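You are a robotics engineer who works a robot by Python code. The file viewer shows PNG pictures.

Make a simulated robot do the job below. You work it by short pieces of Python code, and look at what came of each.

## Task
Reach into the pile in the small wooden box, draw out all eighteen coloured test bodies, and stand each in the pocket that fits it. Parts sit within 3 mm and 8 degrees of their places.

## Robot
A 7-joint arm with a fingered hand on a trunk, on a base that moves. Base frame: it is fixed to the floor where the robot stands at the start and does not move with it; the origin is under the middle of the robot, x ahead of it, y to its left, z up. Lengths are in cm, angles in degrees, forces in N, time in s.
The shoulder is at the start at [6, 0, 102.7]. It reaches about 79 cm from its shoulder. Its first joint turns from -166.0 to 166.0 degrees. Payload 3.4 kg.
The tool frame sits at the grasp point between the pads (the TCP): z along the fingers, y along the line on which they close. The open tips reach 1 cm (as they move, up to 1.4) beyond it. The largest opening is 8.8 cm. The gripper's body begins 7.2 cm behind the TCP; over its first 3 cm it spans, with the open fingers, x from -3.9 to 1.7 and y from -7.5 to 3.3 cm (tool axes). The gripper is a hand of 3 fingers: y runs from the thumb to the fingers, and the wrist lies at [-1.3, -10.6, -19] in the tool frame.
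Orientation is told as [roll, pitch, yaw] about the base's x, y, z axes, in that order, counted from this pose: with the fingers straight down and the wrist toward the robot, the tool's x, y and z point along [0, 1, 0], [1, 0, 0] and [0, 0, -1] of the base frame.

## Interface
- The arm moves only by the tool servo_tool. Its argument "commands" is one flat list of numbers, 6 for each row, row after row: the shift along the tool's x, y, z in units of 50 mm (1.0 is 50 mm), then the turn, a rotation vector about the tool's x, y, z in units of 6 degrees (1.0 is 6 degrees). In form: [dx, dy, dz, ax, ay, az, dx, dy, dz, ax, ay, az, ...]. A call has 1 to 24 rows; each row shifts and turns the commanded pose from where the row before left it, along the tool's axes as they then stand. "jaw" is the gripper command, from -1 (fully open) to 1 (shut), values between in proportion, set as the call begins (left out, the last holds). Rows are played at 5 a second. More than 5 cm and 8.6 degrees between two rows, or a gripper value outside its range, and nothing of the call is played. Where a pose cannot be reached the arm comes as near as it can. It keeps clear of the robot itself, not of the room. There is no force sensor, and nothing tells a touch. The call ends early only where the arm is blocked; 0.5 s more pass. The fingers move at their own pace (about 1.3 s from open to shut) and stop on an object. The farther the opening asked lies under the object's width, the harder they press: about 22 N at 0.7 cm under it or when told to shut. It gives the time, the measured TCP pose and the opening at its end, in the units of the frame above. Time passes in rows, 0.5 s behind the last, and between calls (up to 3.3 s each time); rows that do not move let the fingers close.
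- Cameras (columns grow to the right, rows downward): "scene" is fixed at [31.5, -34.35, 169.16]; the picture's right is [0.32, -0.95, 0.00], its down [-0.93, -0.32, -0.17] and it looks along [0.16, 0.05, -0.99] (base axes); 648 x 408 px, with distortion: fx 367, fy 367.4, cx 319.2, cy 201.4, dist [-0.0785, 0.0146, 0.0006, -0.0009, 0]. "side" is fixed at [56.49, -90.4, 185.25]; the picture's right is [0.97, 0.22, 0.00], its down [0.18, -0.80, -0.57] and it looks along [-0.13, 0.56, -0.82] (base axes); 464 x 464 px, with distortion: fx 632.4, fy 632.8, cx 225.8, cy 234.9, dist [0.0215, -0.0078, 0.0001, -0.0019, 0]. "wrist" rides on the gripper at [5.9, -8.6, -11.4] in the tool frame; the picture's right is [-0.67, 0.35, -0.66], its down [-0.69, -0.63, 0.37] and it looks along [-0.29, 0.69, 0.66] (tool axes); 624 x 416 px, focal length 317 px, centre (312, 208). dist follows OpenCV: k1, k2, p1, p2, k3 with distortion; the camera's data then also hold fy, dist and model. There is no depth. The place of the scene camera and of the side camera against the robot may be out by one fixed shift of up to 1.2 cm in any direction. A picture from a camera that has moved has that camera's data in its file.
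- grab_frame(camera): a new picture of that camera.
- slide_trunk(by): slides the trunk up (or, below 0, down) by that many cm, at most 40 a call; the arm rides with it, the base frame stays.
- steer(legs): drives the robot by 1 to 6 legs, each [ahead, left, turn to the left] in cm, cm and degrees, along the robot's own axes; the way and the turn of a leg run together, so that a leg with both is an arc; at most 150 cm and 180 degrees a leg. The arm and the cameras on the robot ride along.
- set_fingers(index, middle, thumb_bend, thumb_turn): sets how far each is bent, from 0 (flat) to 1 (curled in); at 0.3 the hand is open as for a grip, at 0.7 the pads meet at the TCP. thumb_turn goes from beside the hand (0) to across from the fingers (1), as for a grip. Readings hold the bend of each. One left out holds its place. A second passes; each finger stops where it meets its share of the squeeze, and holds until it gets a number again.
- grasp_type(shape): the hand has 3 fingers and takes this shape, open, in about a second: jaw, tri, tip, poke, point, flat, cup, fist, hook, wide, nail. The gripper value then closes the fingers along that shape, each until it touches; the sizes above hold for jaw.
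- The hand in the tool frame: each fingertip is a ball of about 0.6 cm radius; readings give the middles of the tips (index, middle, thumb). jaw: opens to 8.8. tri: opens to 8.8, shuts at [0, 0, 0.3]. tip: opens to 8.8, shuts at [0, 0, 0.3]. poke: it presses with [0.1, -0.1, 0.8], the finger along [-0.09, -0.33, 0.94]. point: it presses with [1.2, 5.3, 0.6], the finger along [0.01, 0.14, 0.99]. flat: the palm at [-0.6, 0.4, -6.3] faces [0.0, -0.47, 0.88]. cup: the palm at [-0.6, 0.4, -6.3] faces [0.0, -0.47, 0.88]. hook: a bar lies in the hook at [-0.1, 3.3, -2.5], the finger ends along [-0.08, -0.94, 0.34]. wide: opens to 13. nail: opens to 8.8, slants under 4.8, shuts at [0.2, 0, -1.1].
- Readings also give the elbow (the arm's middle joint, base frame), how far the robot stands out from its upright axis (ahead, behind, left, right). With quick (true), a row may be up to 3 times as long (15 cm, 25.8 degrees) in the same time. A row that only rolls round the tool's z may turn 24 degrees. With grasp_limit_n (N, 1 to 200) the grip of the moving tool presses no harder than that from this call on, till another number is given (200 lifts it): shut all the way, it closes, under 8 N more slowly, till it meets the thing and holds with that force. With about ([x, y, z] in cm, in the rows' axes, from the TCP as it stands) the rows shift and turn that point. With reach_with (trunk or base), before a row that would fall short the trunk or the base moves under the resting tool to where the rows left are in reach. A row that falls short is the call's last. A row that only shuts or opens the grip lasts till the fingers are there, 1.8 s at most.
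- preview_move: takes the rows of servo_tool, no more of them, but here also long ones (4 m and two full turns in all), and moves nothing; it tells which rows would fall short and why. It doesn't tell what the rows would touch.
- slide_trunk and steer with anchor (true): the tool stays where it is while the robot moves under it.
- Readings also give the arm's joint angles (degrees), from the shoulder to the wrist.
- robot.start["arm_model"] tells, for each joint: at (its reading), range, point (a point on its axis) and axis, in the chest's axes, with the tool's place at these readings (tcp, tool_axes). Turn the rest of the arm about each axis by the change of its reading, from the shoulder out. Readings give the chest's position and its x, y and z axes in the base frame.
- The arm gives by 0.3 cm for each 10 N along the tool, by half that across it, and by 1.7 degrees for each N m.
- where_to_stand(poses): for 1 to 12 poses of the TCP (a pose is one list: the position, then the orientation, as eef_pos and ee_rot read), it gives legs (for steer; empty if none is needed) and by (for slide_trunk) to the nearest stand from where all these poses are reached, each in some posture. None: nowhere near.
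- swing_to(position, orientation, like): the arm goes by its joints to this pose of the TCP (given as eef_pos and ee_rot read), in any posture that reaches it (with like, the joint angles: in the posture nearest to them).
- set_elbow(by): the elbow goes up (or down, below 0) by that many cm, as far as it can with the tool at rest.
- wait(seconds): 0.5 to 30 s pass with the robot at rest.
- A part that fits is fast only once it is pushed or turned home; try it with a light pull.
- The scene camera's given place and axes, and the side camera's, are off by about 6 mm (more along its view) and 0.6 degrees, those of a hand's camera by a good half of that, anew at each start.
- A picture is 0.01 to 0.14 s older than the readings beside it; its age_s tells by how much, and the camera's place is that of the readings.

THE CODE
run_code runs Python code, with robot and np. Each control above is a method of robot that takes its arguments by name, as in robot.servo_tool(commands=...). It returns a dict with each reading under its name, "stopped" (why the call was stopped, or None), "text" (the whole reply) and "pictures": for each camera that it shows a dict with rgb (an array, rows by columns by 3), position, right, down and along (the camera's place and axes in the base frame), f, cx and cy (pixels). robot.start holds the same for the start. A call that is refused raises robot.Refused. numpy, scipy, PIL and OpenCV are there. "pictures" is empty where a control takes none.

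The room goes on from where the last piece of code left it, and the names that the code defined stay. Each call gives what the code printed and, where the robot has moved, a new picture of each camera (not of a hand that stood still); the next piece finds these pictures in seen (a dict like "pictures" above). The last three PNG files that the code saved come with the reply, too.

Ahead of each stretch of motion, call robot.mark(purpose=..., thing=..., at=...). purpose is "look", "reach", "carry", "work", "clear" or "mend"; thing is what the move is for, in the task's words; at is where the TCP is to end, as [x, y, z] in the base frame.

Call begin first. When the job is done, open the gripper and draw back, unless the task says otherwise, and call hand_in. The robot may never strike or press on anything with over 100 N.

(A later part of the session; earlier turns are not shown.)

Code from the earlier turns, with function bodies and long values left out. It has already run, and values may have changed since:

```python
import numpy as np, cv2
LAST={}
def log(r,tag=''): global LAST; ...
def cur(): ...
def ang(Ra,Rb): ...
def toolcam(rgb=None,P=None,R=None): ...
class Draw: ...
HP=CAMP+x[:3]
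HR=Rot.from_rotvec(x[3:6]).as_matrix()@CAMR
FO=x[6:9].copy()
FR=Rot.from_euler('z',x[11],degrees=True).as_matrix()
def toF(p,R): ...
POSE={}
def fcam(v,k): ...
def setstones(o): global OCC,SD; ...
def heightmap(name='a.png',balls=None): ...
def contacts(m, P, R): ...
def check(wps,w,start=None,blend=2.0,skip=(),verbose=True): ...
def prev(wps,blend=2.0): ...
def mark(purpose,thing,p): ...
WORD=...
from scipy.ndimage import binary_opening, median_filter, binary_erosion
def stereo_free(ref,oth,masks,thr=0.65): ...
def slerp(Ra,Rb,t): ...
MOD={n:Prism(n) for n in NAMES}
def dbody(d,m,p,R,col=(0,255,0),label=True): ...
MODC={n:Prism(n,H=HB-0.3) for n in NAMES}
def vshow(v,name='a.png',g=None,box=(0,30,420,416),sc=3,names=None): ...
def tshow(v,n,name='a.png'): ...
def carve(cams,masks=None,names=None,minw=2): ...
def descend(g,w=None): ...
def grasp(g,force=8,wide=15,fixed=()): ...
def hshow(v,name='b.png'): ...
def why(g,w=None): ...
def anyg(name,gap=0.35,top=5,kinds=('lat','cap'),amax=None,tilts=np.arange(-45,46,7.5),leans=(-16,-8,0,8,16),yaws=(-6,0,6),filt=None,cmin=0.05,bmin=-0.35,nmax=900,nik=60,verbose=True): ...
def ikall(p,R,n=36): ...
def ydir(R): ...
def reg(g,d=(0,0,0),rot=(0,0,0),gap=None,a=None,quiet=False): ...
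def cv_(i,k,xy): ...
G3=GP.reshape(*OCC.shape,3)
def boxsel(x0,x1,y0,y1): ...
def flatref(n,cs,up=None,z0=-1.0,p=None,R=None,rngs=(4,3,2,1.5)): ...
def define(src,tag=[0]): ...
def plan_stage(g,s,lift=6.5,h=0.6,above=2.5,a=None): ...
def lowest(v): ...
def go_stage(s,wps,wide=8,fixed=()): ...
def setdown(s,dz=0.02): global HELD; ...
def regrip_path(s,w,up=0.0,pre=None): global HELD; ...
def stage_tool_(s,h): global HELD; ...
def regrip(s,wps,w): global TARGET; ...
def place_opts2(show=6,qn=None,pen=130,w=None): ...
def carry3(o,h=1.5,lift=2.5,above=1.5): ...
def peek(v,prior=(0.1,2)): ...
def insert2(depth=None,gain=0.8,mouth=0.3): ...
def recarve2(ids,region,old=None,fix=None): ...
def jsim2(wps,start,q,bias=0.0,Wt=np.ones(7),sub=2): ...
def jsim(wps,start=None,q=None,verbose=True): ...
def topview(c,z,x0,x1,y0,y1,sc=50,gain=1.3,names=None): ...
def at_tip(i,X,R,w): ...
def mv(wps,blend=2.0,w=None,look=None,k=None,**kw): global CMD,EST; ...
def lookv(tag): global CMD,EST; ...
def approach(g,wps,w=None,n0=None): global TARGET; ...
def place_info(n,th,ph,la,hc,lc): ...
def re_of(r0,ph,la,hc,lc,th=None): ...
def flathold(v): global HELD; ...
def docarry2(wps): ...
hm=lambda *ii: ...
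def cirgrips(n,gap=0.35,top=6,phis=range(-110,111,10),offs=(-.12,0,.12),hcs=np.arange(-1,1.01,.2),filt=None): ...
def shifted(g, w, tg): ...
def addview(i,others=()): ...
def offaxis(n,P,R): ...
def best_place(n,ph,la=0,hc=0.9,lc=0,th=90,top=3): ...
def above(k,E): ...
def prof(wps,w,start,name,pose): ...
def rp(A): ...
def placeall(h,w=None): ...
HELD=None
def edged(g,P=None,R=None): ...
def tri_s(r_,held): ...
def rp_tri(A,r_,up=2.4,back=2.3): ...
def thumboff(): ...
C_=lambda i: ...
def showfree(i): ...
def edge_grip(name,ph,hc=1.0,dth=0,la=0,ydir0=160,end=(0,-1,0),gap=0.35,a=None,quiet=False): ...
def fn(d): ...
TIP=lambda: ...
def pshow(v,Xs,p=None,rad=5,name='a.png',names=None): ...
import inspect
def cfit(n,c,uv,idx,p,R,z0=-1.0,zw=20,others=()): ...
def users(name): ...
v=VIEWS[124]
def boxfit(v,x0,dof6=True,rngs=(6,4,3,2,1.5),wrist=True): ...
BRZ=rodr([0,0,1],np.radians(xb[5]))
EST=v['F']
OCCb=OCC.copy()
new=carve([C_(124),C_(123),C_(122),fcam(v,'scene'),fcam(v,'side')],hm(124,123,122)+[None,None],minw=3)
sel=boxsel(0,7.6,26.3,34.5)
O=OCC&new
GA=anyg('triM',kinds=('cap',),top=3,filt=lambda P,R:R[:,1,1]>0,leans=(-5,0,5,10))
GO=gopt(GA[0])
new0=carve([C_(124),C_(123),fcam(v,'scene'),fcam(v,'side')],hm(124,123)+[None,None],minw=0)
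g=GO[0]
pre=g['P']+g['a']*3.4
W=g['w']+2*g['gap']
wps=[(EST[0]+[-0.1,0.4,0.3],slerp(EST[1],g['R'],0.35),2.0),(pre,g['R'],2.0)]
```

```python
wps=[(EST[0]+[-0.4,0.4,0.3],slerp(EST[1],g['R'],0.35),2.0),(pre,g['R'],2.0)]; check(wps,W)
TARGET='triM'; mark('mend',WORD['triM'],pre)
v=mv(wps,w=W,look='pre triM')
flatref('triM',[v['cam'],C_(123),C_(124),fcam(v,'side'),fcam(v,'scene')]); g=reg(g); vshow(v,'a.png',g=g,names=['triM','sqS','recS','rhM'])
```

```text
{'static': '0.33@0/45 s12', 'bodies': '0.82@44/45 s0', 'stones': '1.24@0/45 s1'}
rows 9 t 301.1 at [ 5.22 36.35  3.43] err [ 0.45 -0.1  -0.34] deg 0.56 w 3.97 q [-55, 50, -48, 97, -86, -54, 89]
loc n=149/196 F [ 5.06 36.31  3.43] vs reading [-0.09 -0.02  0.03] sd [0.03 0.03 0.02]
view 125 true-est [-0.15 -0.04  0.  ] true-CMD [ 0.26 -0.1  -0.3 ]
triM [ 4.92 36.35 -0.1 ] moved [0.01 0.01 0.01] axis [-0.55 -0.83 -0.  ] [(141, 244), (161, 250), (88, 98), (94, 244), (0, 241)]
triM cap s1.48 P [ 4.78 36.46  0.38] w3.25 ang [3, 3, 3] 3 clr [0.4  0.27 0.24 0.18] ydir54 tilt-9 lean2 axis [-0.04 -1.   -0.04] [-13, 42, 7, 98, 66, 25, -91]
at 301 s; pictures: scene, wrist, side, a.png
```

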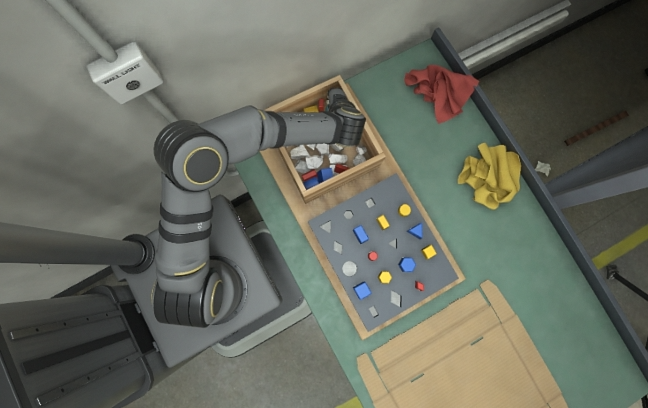

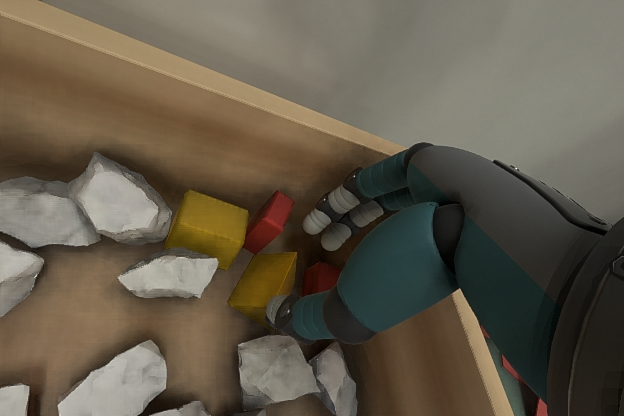

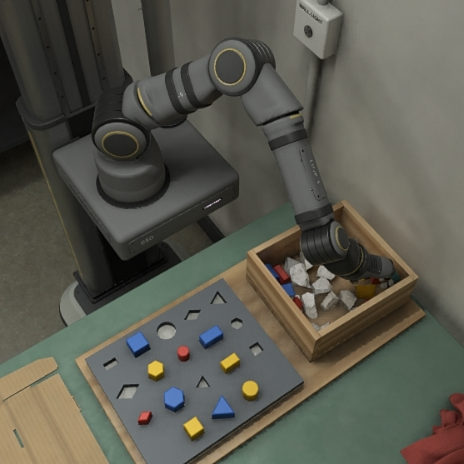

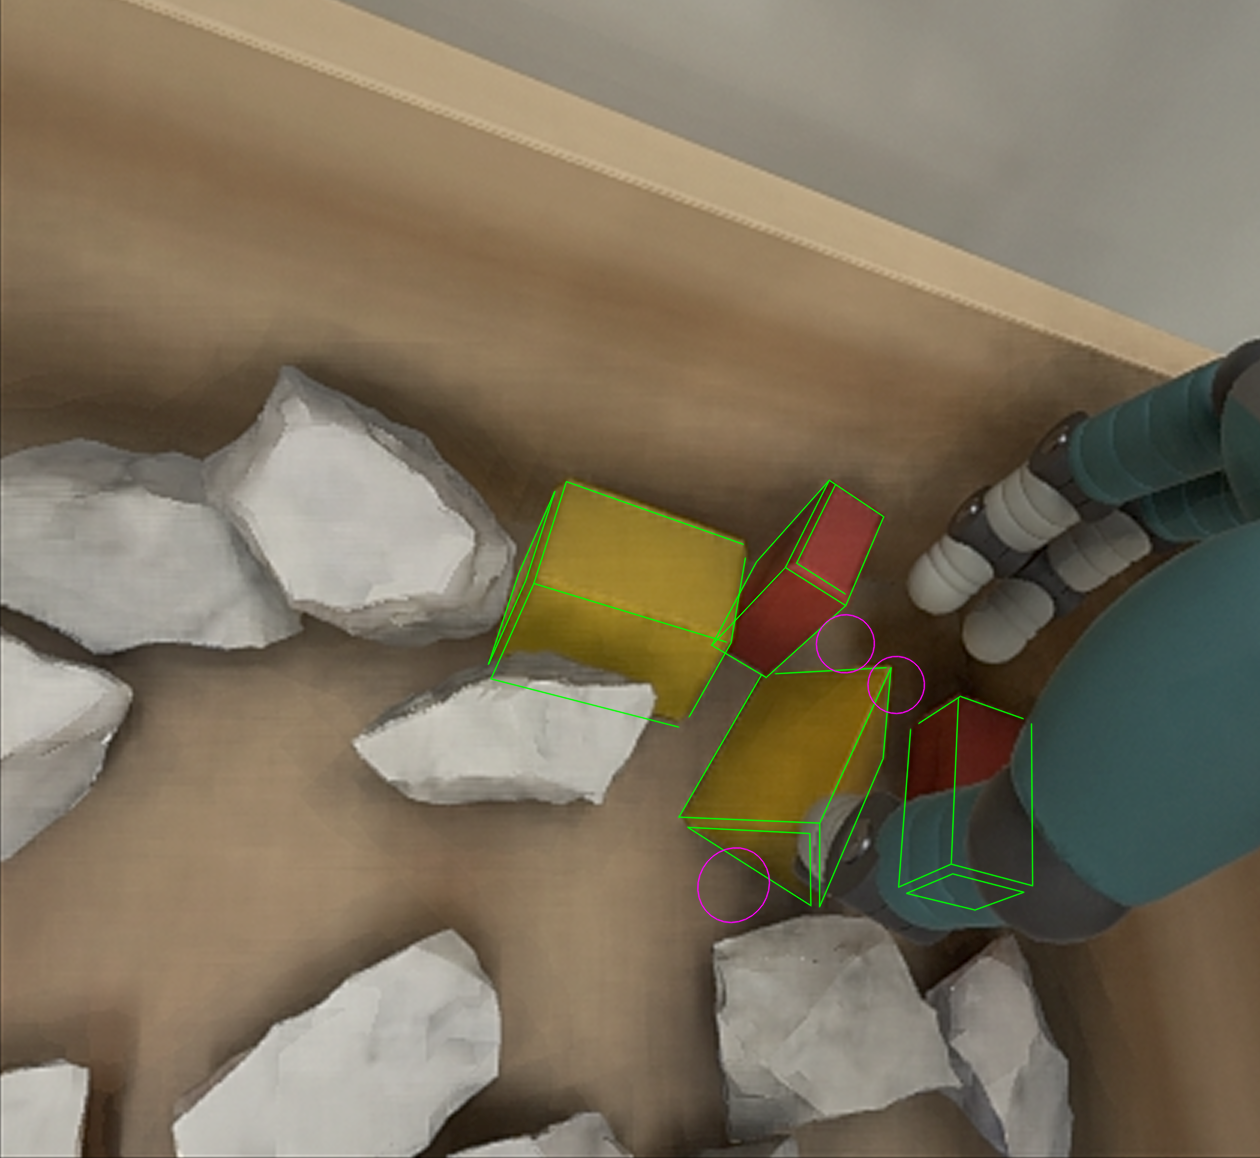

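```python
CMD=EST[0].copy()+[-0.03,0,0.03]; mark('reach',WORD['triM'],g['P']); v=descend(g)
```

```text
{'static': '0.32@0/15 s12', 'bodies': '0.27@14/15 s11', 'stones': '0.24@14/15 s2'}
rows 3 t 302.2 at [ 4.81 36.45  0.48] err [ 0.03 -0.02  0.1 ] deg 0.22 w 3.97 q [-54, 53, -45, 98, -81, -52, 83]
loc n=125/145 F [ 4.65 36.56  0.4 ] vs reading [-0.07  0.04 -0.06] sd [0.02 0.03 0.02]
view 126 true-est [-0.12  0.1   0.02] true-CMD [-0.11  0.1   0.01]
off plan [0.16 0.01 0.  ] 0.2 deg
tips [[0.48, 2.54, 0.38], [-0.9, 2.61, 0.31], [-0.05, -2.57, 0.19]]
at 302 s; pictures: scene, wrist, side, a.png
```

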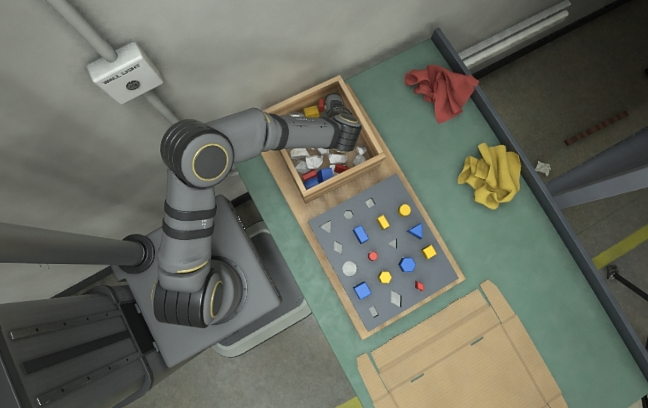

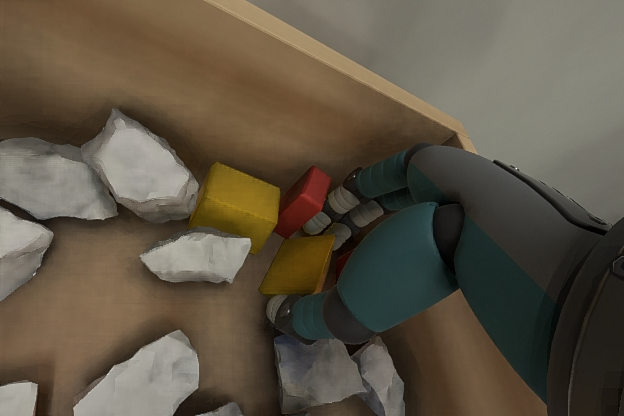

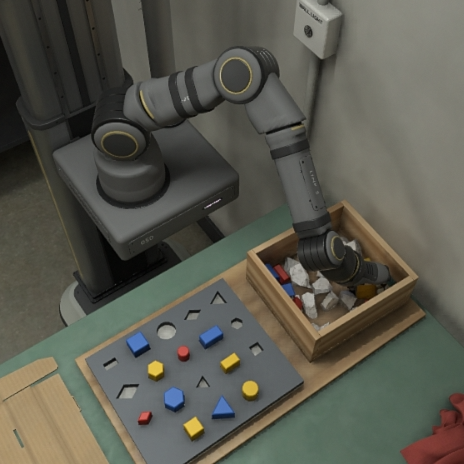

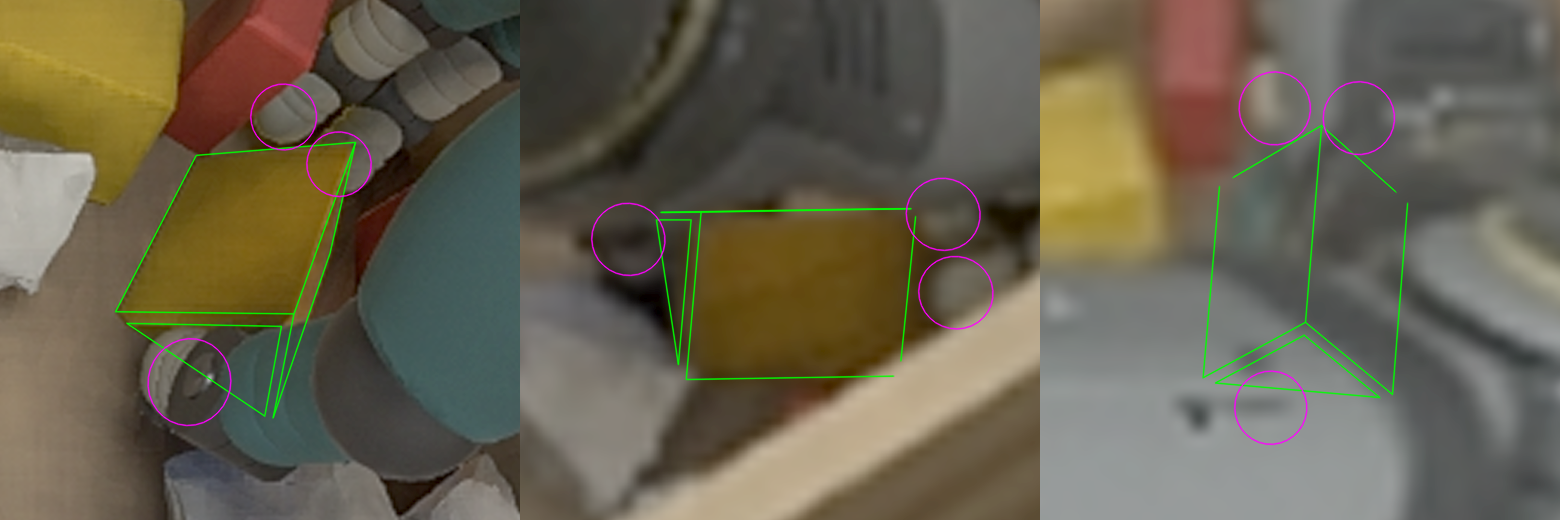

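```python
def cnow(n,P=None,R=None):
    P=EST[0] if P is None else P; R=EST[1] if R is None else R; p,Rb=POSE[n]; Pb,w,a,C,y=contacts(MODC[n],((P-p)@Rb)[None],(Rb.T@R)[None]); print('w %.2f'%w[0],'ang',a[0].round(),'contacts',(C[0]@Rb.T+p).round(2).tolist())
cnow('triM'); cnow('triM',g['P']+[0,0,-0.12]); cnow('triM',EST[0]+[0.2,-0.1,-0.15])
```

```text
w 3.25 ang [3. 3. 3.] contacts [[5.49, 38.64, 0.26], [6.65, 37.87, 0.07], [3.27, 34.77, 0.03]]
w 3.25 ang [3. 3. 3.] contacts [[5.62, 38.56, 0.12], [6.78, 37.79, -0.07], [3.4, 34.69, -0.11]]
w 3.25 ang [3. 3. 3.] contacts [[5.67, 38.52, 0.11], [6.84, 37.75, -0.08], [3.45, 34.65, -0.12]]
at 302 s; pictures: none, as the robot has not moved
```

```python
mv([(g['P']+[0.03,-0.02,-0.12],g['R'],0.5)],blend=0.1); v=grasp(g,force=10); hshow(v) if False else None; tshow(v,'triM')
```

```text
rows 1 t 302.8 at [ 4.85 36.59  0.09] err [ 0.04  0.15 -0.17] deg 0.23 w 3.97 q [-53, 54, -44, 98, -80, -52, 83]
grip t 303.9 w 3.27 [[0.56, 1.99, 0.28], [-0.9, 2.15, 0.34], [0.01, -2.28, 0.19]] [0.57, 0.56, 0.53, 1.0]
loc n=119/148 F [ 4.76 36.46  0.09] vs reading [-0.04 -0.09 -0.02] sd [0.02 0.03 0.02]
view 127 true-est [-0.05  0.01 -0.16] true-CMD [-0.16  0.11 -0.15]
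inhand [-0.27 -0.01  0.16] shift [-0.05 -0.01 -0.  ] rot [-0.21 -1.41  0.73] [(131, 247)] gaps [ 0.    0.03 -0.15]
tips in body [[0.71, -0.06, -2.38], [-0.67, 0.15, -2.4], [0.34, 0.08, 2.22]] axis in tool [-0.02 -1.   -0.03] tips [[0.56, 1.99, 0.28], [-0.9, 2.15, 0.34], [0.01, -2.28, 0.19]]
tips [[0.56, 1.99, 0.28], [-0.9, 2.15, 0.34], [0.01, -2.28, 0.19]]
at 304 s; pictures: scene, wrist, side, a.png
```

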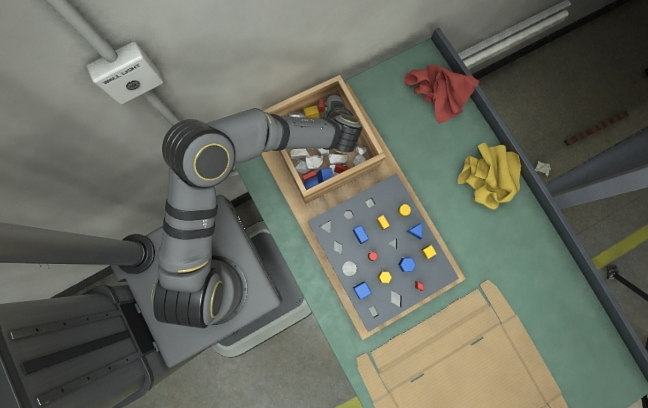

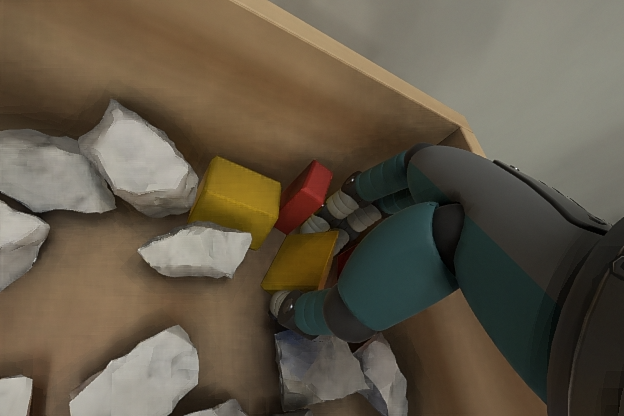

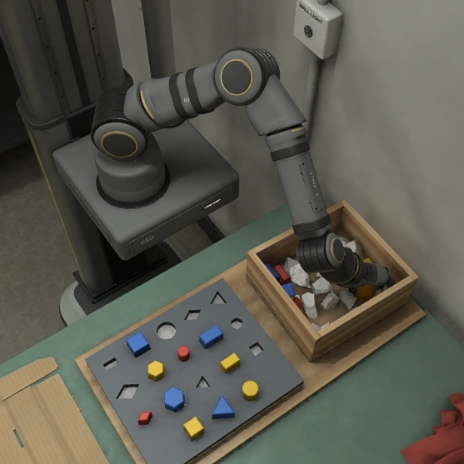

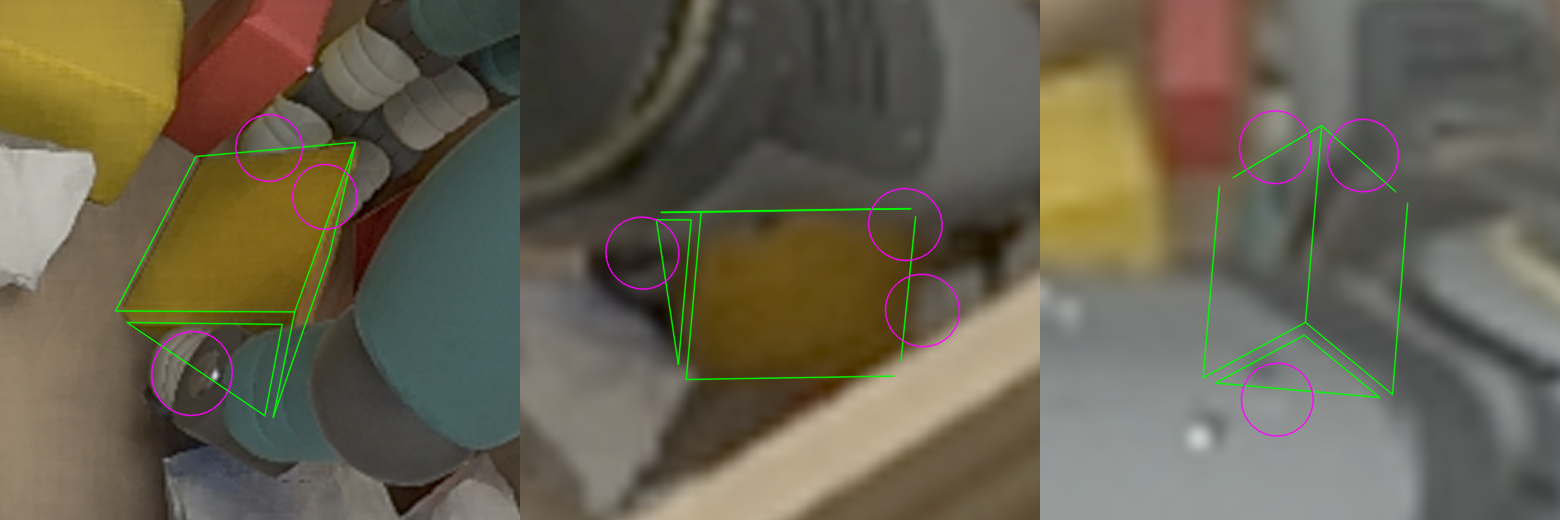

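```python
for ph,lean,la in((45,25,2),(50,25,2),(45,20,2),(-45,25,2)):
    r_=tri_stage('triM',-6.2,ph=ph,lean=lean,la=la); placeall(r_)
```

```text
triM G [95.  45.   2.   1.   0.1] w2.62 ang [7. 7. 2.] axial [1.39 0.41 1.14] ydir 88 [-0.64  0.4  -0.66] static tips 0.58 links 1.06@20 far 2.41@70 bodies 3.80@68 [([65, 59, -2, 87, -122, -92, -13], 13), ([70, 59, 4, 87, -125, -89, -11], 14)]
   k 0 ydir 96 tips 0.33 links 1.01 far 3.80 bodies 3.80@68 [([10, 53, -2, 88, 25, 91, -103], 1), ([14, 53, 4, 88, 21, 90, -100], 3)]
   k 1 ydir -144 tips 0.33 links 1.01 far -1.63 bodies 3.80@68 [([-29, 38, 3, 118, -41, 73, -137], 2), ([-29, 38, 3, 118, 139, -73, 43], 2)]
   k 2 ydir -24 tips 0.33 links 1.01 far -0.24 bodies 2.12@12 []
triM G [95.  50.   2.   1.   0.1] w2.62 ang [7. 7. 1.] axial [1.43 0.37 1.14] ydir 89 [-0.58  0.4  -0.71] static tips 0.61 links 1.09@20 far 3.51@70 bodies 3.80@68 [([65, 59, 0, 85, -126, -91, -7], 11), ([61, 59, -6, 85, -122, -94, -9], 15)]
   k 0 ydir 97 tips 0.29 links 0.88 far 3.80 bodies 3.80@68 [([10, 57, -2, 83, 24, 95, -99], 8), ([14, 57, 4, 83, 21, 94, -96], 9)]
   k 1 ydir -143 tips 0.29 links 0.88 far -1.73 bodies 3.80@68 [([-31, 41, 3, 117, -43, 75, -132], 2), ([-31, 41, 3, 117, 137, -75, 48], 2)]
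   k 2 ydir -23 tips 0.29 links 0.88 far -1.33 bodies 2.12@12 []
triM G [100.    45.     2.     1.     0.24] w2.65 ang [12. 12.  2.] axial [1.39 0.41 1.14] ydir 89 [-0.66  0.32 -0.68] static tips 0.31 links 1.03@3 far 3.26@70 bodies 3.80@68 [([68, 56, 3, 91, -125, -86, -15], 7), ([64, 56, -3, 91, -121, -88, -17], 7)]
   k 0 ydir 101 tips 0.33 links 1.01 far 3.45 bodies 3.80@68 [([7, 53, -3, 86, 23, 92, -105], 2), ([12, 53, 4, 86, 19, 91, -102], 2)]
   k 1 ydir -139 tips 0.33 links 1.01 far -1.02 bodies 3.80@68 [([-37, 37, -4, 121, -41, 69, -140], 3), ([-37, 37, -4, 121, 139, -69, 40], 3)]
   k 2 ydir -19 tips 0.33 links 1.01 far 0.18 bodies 1.69@12 []
triM G [ 85.   -45.     2.     1.    -0.28] w2.65 ang [7. 7. 1.] axial [0.53 1.54 0.95] ydir 92 [ 0.64  0.4  -0.66] static tips 0.37 links 1.07@20 far 3.44@33 bodies 3.80@68 []
   k 0 ydir 84 tips 0.45 links 0.84 far -3.06 bodies 3.80@68 []
   k 1 ydir -156 tips 0.45 links 0.84 far 3.80 bodies 3.80@68 [([7, 49, -3, 92, 11, 94, 126], 2), ([12, 49, 3, 92, 8, 93, 129], 2)]
   k 2 ydir -36 tips 0.45 links 0.84 far -1.51 bodies 3.80@68 [([-27, 33, 4, 123, -58, 68, 97], 3), ([-27, 33, 4, 123, 122, -68, -83], 3)]
at 304 s; pictures: none, as the robot has not moved
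```

```python
r_=tri_stage('triM',-6.2,ph=45,lean=25,la=2); s=tri_s(r_,HELD); print(s['P'],ydir(s['R']),s['R'][2])
qs,cq=ikall(s['P'],s['R'],72); 
for j in np.argsort(cq)[:8]: print(qs[j].round().astype(int).tolist(),round(cq[j]))
s['q']=np.array([55,31,-1,118,-104,-42,63.]) ; s['q']=qs[np.linalg.norm(qs-s['q'],axis=1).argmin()]; print(s['q'])
wps=plan_stage(g,s)
```

```text
triM G [95.  45.   2.   1.   0.1] w2.62 ang [7. 7. 2.] axial [1.39 0.41 1.14] ydir 88 [-0.64  0.4  -0.66] static tips 0.58 links 1.06@20 far 2.41@70 bodies 3.80@68 [([65, 59, -2, 87, -122, -92, -13], 13), ([70, 59, 4, 87, -125, -89, -11], 14)]
[ -6.19 -13.76   1.1 ] -1.6301319306361606 [ 0.17  0.03 -0.99]
[54, 31, -1, 118, 74, 37, -113] 1
[54, 31, -1, 118, -106, -37, 67] 1
[63, 31, 9, 118, -110, -34, 69] 6
[63, 31, 9, 118, 70, 34, -111] 6
[45, 31, -11, 118, 79, 41, -115] 7
[45, 31, -11, 118, -101, -41, 65] 7
[71, 32, 18, 118, -116, -30, 72] 13
[71, 32, 18, 118, 64, 30, -108] 13
[  53.67   30.7    -1.08  117.64 -105.6   -37.25   66.95]
transit up,d4,pw (16, 10, 0.7) clear 1.5 len 52 zmax 10.9
{'static': '0.27@0/90 s2', 'bodies': '0.15@0/90 s11', 'stones': '0.38@0/90 s20', 'held': [0.0, 0.0, 2.4, 1.8, 1.9, 2.2, 2.1, 2.6, 5.0, 8.4, 7.7, 6.8, 6.0, 2.8, 2.2, 3.2, 1.7, 0.6]}
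jsim step 5 travel [60, 39, 24, 23, 22, 20, 32] end [1, 52, -61, 118, -78, -71, 67] margin 28 |q6|min 52 arm clr 2.0 elbow [-17.   8.  38.]
every row is in reach
at 304 s; pictures: scene, wrist, side
```

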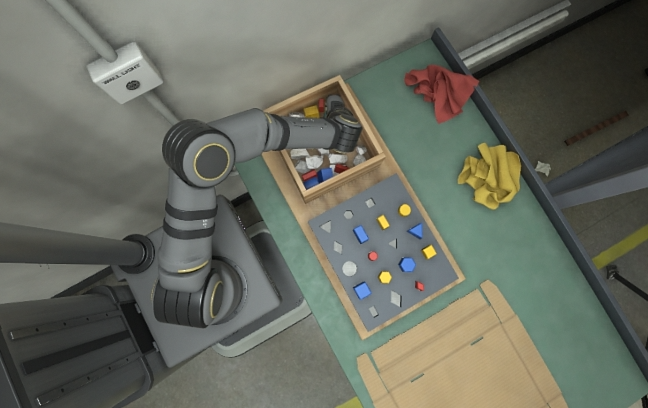

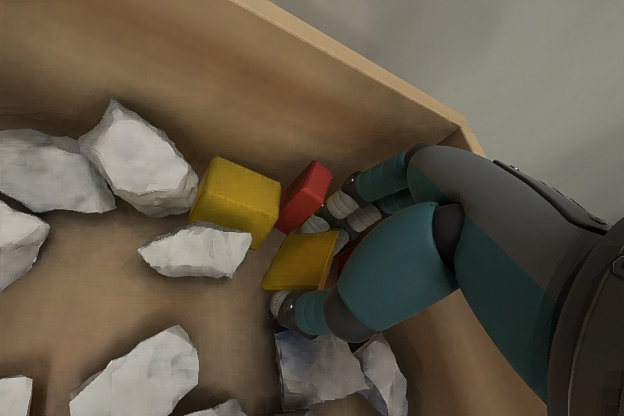

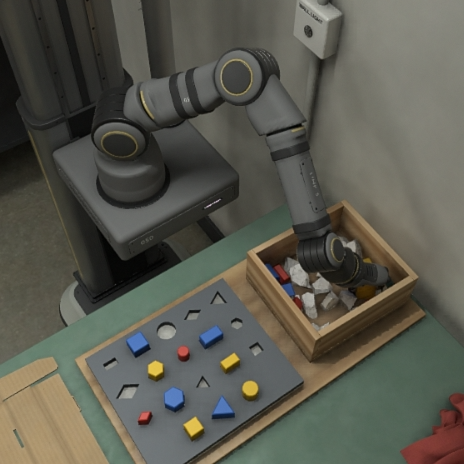

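```python
v=go_stage(s,wps); hshow(v)
```

```text
rows 18 t 308.1 at [ -6.2  -13.43   1.42] err [-0.01  0.33 -0.28] deg 0.31 w 3.25 q [1, 52, -61, 118, -77, -71, 66]
loc n=288/291 F [ -6.3  -13.55   1.5 ] vs reading [-0.08 -0.03 -0.  ] sd [0.01 0.01 0.02]
view 128 true-est [-0.09 -0.12  0.09] true-CMD [-0.17  0.26 -0.26]
inhand [-0.36  0.14  0.29] shift [-0.1   0.15  0.13] rot [-0.85  0.08 -0.7 ] [(139, 247)] gaps [-0.14 -0.13 -0.01]
tips in body [[0.77, -0.16, -2.24], [-0.62, 0.05, -2.25], [0.44, -0.1, 2.37]] axis in tool [-0.04 -1.   -0.02] tips [[0.56, 1.99, 0.28], [-0.9, 2.15, 0.34], [0.01, -2.28, 0.19]]
body at [ -6.16 -13.86   1.16] lowest 0.23 up [ 0.   -1.   -0.02]
at 308 s; pictures: scene, wrist, side, a.png, b.png
```

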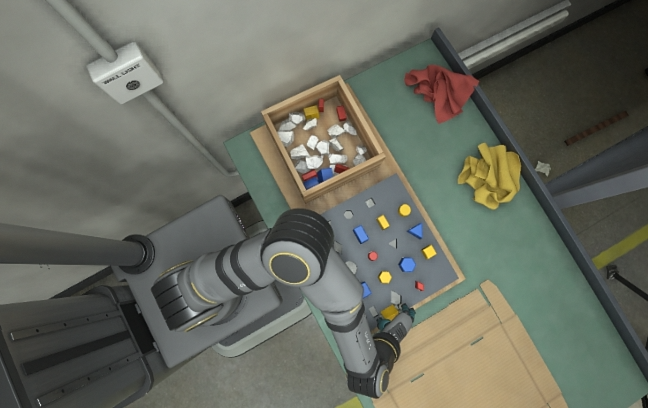

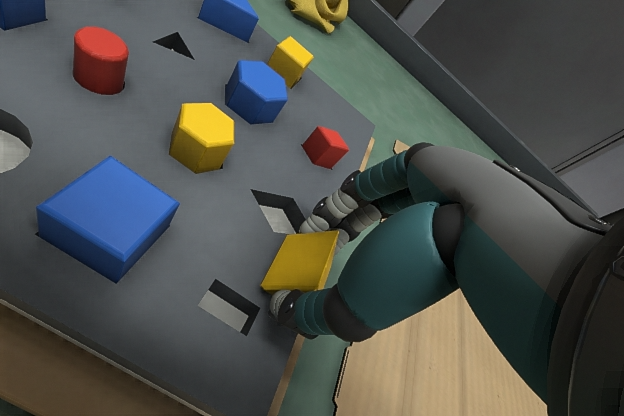

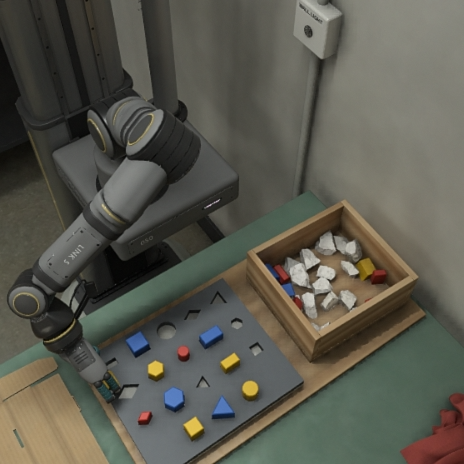

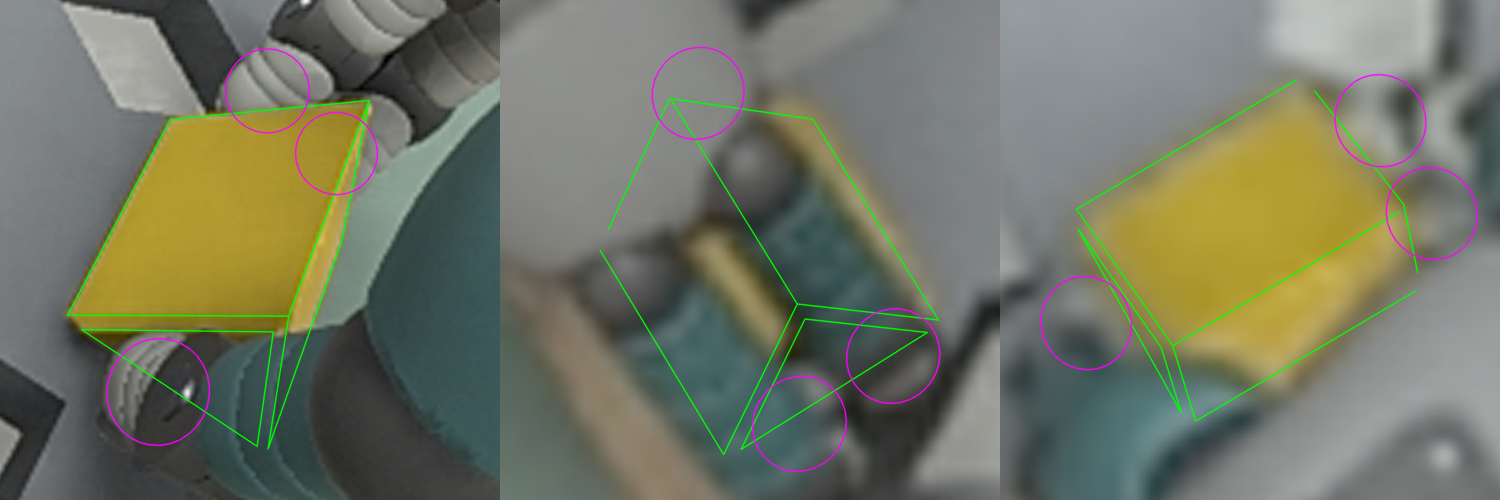

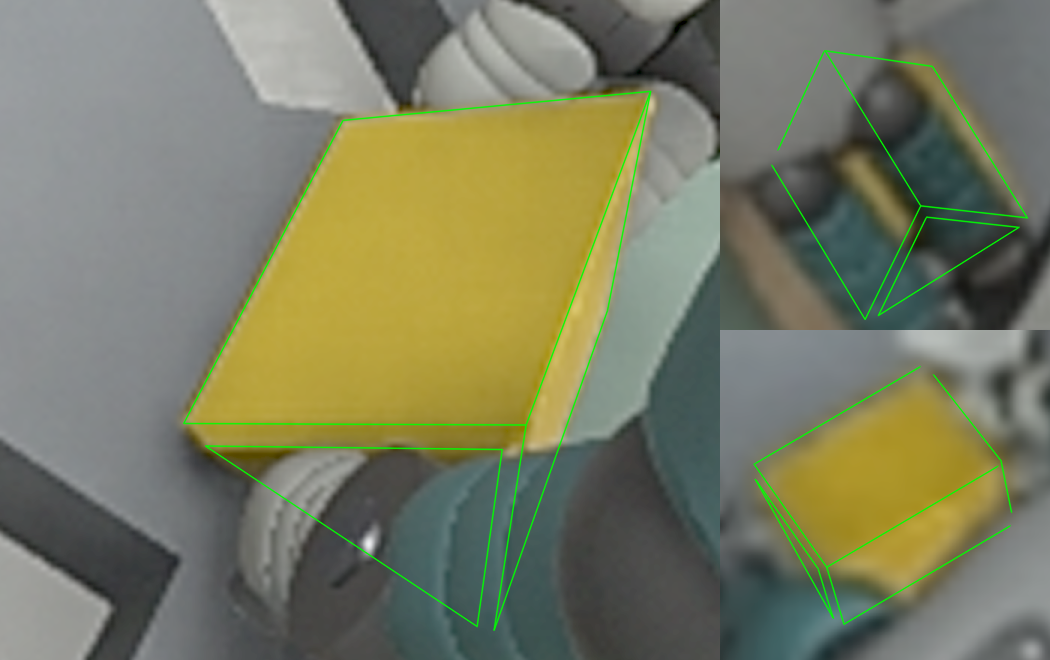

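```python
HELD=(HELD[0],HELD[1]-np.array([-0.1,0.15,0.13])*0.45,HELD[2]); lowest(v); print(s['pose'][0])
W=LAST['width']+0.75; wps2,c=regrip_path(s,W,pre=lambda A:rp_tri(A,r_)); print(W,c)
```

```text
body at [ -6.22 -13.83   1.23] lowest 0.30 up [ 0.   -1.   -0.02]
[ -6.2  -14.     0.89]
{'static': '0.40@0/85 s1', 'bodies': '0.15@0/85 s0', 'stones': '34.32@0/85 s0'}
jsim step 8 travel [41, 21, 26, 33, 26, 46, 90] end [37, 69, -40, 88, -94, -114, -21] margin 0 |q6|min 70 arm clr 2.0 elbow [-19.  -6.  30.]
4.0 0.15006604264722168
at 308 s; pictures: none, as the robot has not moved
```

```python
print((np.array(LAST['elbow'])-FO)@FR)
mark('mend',WORD['triM'],EST[0]); r=log(robot.set_elbow(by=9)); print(r['text'][:300],r['joint angles']); v=lookv('over spot triM'); lowest(v)
wps2,c=regrip_path(s,W,pre=lambda A:rp_tri(A,r_))
```

```text
[-16.94   7.59  37.84]
time: 309.5
eef_pos: [26.22, -53.67, 80.79]
ee_rot: [9.6, -1.8, -44.4]
width: 3.25
shape: jaw
bend: [0.57, 0.56, 0.54, 1.0]
fingertips: [[0.56, 1.99, 0.28], [-0.9, 2.15, 0.34], [0.01, -2.28, 0.19]]
joint angles: [27.9, 33.2, -28.7, 118.4, -94.2, -48.5, 64.6]
elbow: [22.87, -30.5, 122.71]
out of reac [27.9, 33.2, -28.7, 118.4, -94.2, -48.5, 64.6]
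loc n=281/287 F [ -6.26 -13.54   1.49] vs reading [-0.07 -0.03 -0.04] sd [0.01 0.01 0.02]
view 129 true-est [ 0.03  0.01 -0.01] true-CMD [-0.1   0.21 -0.22]
body at [ -6.19 -13.82   1.21] lowest 0.28 up [ 0.   -1.   -0.02]
{'static': '0.40@0/85 s1', 'bodies': '0.15@0/85 s0', 'stones': '34.32@0/85 s0'}
jsim step 9 travel [29, 31, 15, 33, 24, 55, 88] end [53, 61, -18, 88, -110, -100, -17] margin 13 |q6|min 48 arm clr 2.0 elbow [-24.  -9.  33.]
at 309 s; pictures: scene, wrist, side
```

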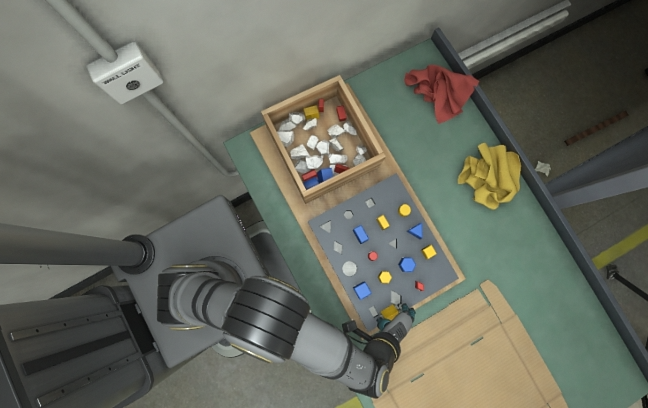

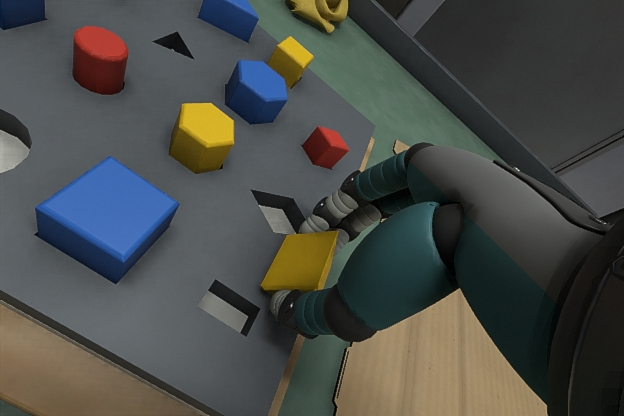

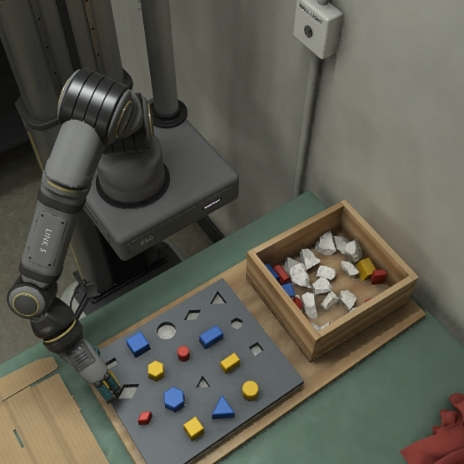

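```python
W=4.2; wps2,c=regrip_path(s,W,pre=lambda A:rp_tri(A,r_))
mark('carry',WORD['triM'],s['P']); setdown(s); v,g=regrip(s,wps2,W); d_,pr=edgeinfo(v,'triM'); print(d_)
```

```text
{'static': '0.40@0/85 s1', 'bodies': '0.25@0/85 s0', 'stones': '34.28@0/85 s0'}
jsim step 9 travel [29, 31, 15, 33, 24, 55, 88] end [53, 61, -18, 88, -110, -100, -17] margin 13 |q6|min 48 arm clr 2.0 elbow [-24.  -9.  33.]
{'static': '0.23@9/10 s1', 'bodies': '3.80@0/10 s68', 'stones': '34.36@0/10 s0', 'held': [0.2, 0.0]}
rows 1 t 310.1 at [ -6.29 -13.65   1.32] err [-0.02  0.07  0.12] deg 0.42 w 3.25 q [28, 34, -29, 118, -96, -48, 66]
rows 17 t 315.3 at [ -7.47 -14.52   0.78] err [ 0.01 -0.14  0.01] deg 0.27 w 4.09 q [52, 61, -18, 87, -110, -101, -17]
loc n=177/339 F [ -7.55 -14.72   0.78] vs reading [ 0.06 -0.14 -0.02] sd [0.08 0.11 0.01]
view 130 true-est [-0.06 -0.34  0.02] true-CMD [-0.09 -0.27 -0.05]
triM [ -6.23 -13.97   0.92] moved [-0.03  0.03  0.02] axis [-1.    0.03  0.  ] [(69, 176), (191, 244), (75, 241)]
G [95.  45.   2.   1.   0.1] w2.62 ang [7. 7. 2.] axial [1.39 0.41 1.14] margin +x-x+z-z [0.4 0.4 0.4 0.4] clr [ 0.6   3.8  35.83] dz0.00 tips z [ 1.03  1.97 -0.21]
off plan [-0.11 -0.38 -0.11] 1.9 deg
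tips [[0.49, 2.71, 0.37], [-0.96, 2.68, 0.31], [0.04, -2.79, 0.13]]
moved [ 0.    0.03 -0.01] 1.4 [(113, 176), (194, 244), (75, 241)] ang [ 6.  6. 13.] axial [1.43 0.44 1.14] thumb off edge -0.13 world [-0.   -0.05  0.12] centring 0.37
[0.01 0.39 0.03]
at 315 s; pictures: scene, wrist, side, a.png
```

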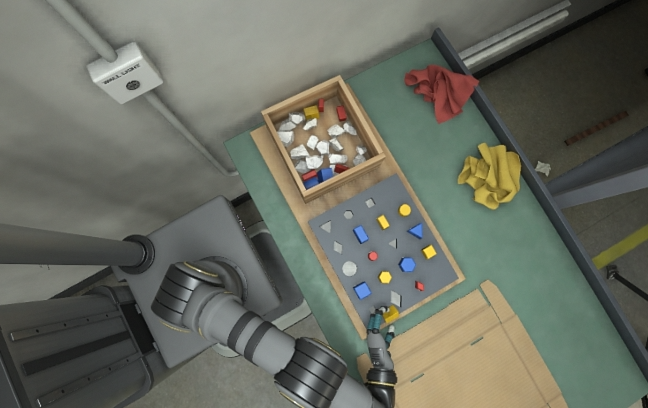

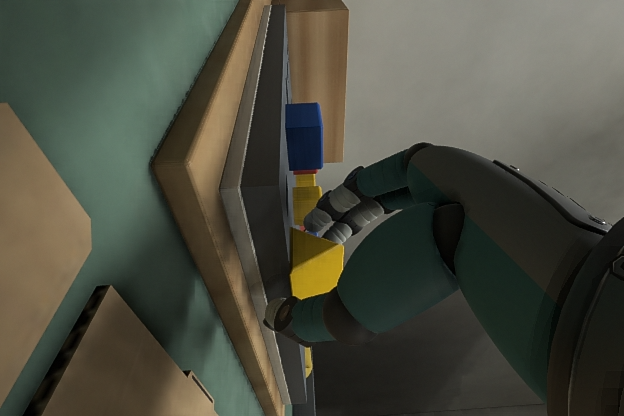

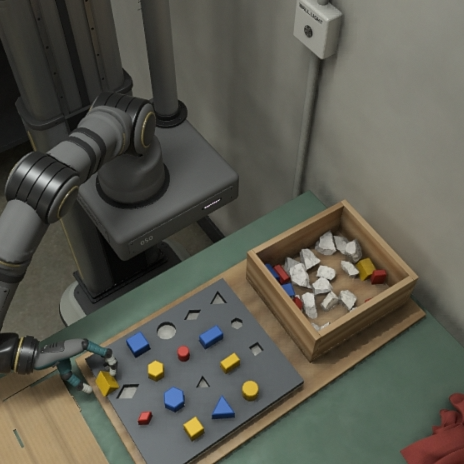

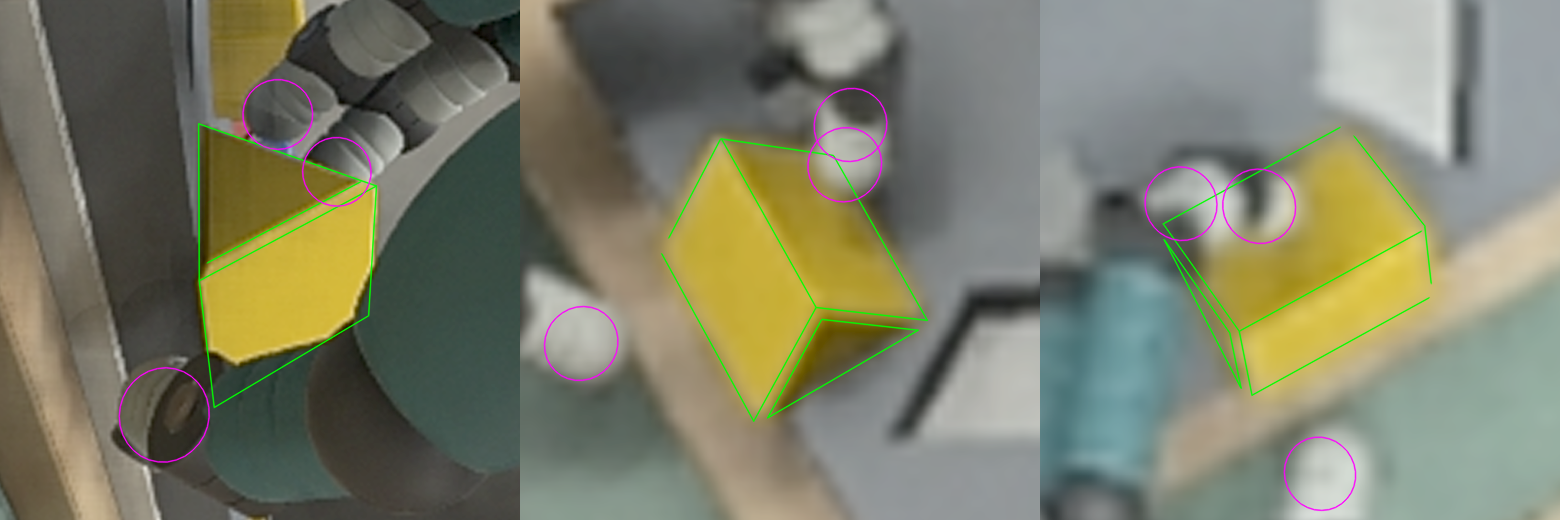

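```python
print(edgeinfo(v,'triM',fixed=())[0])
F0=v['F']; v['F']=(np.array([-7.52,-14.54,0.78]),F0[1]); print(edgeinfo(v,'triM')[0]); d_,pr=edgeinfo(v,'triM',fixed=()); print(d_)
d=Draw(toolcam(v['pics']['wrist']['rgb'],HP,HR),(250,190,370,350),7,1.8); dbody(d,MOD['triM'],*pr,label=False)
for t in v['tips']: d.ball(t,0.58)
d.save('b.png')
```

```text
moved [-0.    0.04  0.  ] 1.5 [(113, 176)] ang [ 6.  6. 13.] axial [1.44 0.45 1.16] thumb off edge -0.13 world [-0.   -0.05  0.12] centring 0.38
[0.01 0.41 0.03]
moved [ 0.06  0.06 -0.03] 1.4 [(107, 176), (186, 244), (73, 241)] ang [6. 6. 8.] axial [1.42 0.41 0.95] thumb off edge -0.08 world [-0.   -0.03  0.07] centring 0.28
[0.01 0.29 0.04]
moved [0.03 0.21 0.07] 1.6 [(112, 176)] ang [ 6.  6. 13.] axial [1.43 0.44 1.16] thumb off edge -0.13 world [-0.   -0.05  0.12] centring 0.38
[0.01 0.4  0.03]
at 315 s; pictures: b.png
```

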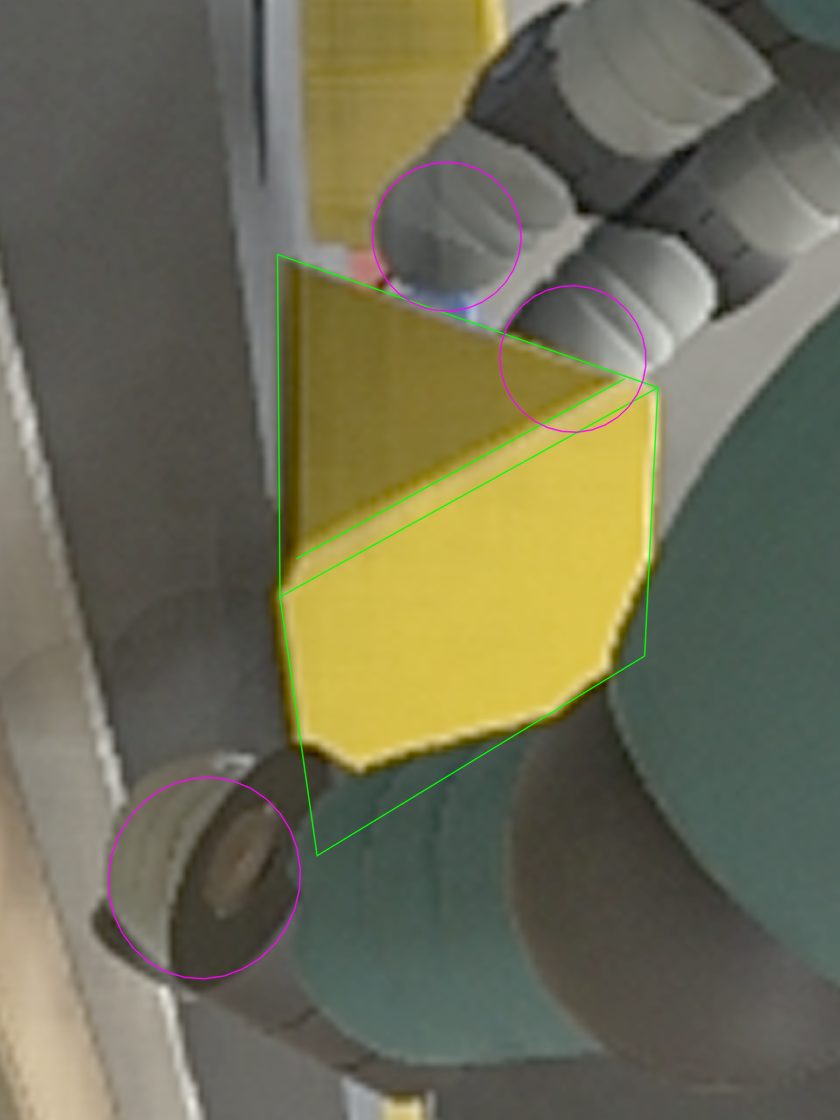

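```python
EST=(np.array([-7.52,-14.58,0.78]),EST[1]); CMD=EST[0].copy()
v=mv([(EST[0]+[0.03,0.29,0.03],EST[1],0.5)],blend=0.1,w=3.3,look='at triM'); d_,pr=edgeinfo(v,'triM',fixed=()); print(d_); print(edgeinfo(v,'triM')[0]); tshow(v,'triM')
```

```text
rows 1 t 316.7 at [ -7.56 -14.12   0.81] err [-0.07  0.17 -0.  ] deg 0.14 w 3.36 q [52, 60, -18, 88, -110, -100, -17]
loc n=182/342 F [ -7.53 -14.4    0.79] vs reading [ 0.08 -0.22 -0.09] sd [0.07 0.1  0.02]
view 131 true-est [-0.04 -0.11 -0.02] true-CMD [-0.04 -0.11 -0.02]
moved [-0.22  0.31  0.37] 3.9 [(117, 250)] ang [29.  7.  7.] axial [1.95 0.99 1.36] thumb off edge -0.06 world [ 0.   -0.02  0.05] centring 0.44
[0.01 0.43 0.12]
moved [-0.    0.01 -0.01] 0.6 [(84, 176), (191, 244), (77, 241)] ang [6. 6. 3.] axial [1.47 0.46 1.08] thumb off edge -0.03 world [-0.   -0.01  0.03] centring 0.08
[0.   0.08 0.  ]
tips [[0.52, 2.18, 0.37], [-0.86, 2.33, 0.26], [-0.01, -2.26, 0.18]]
at 317 s; pictures: scene, wrist, side, a.png
```

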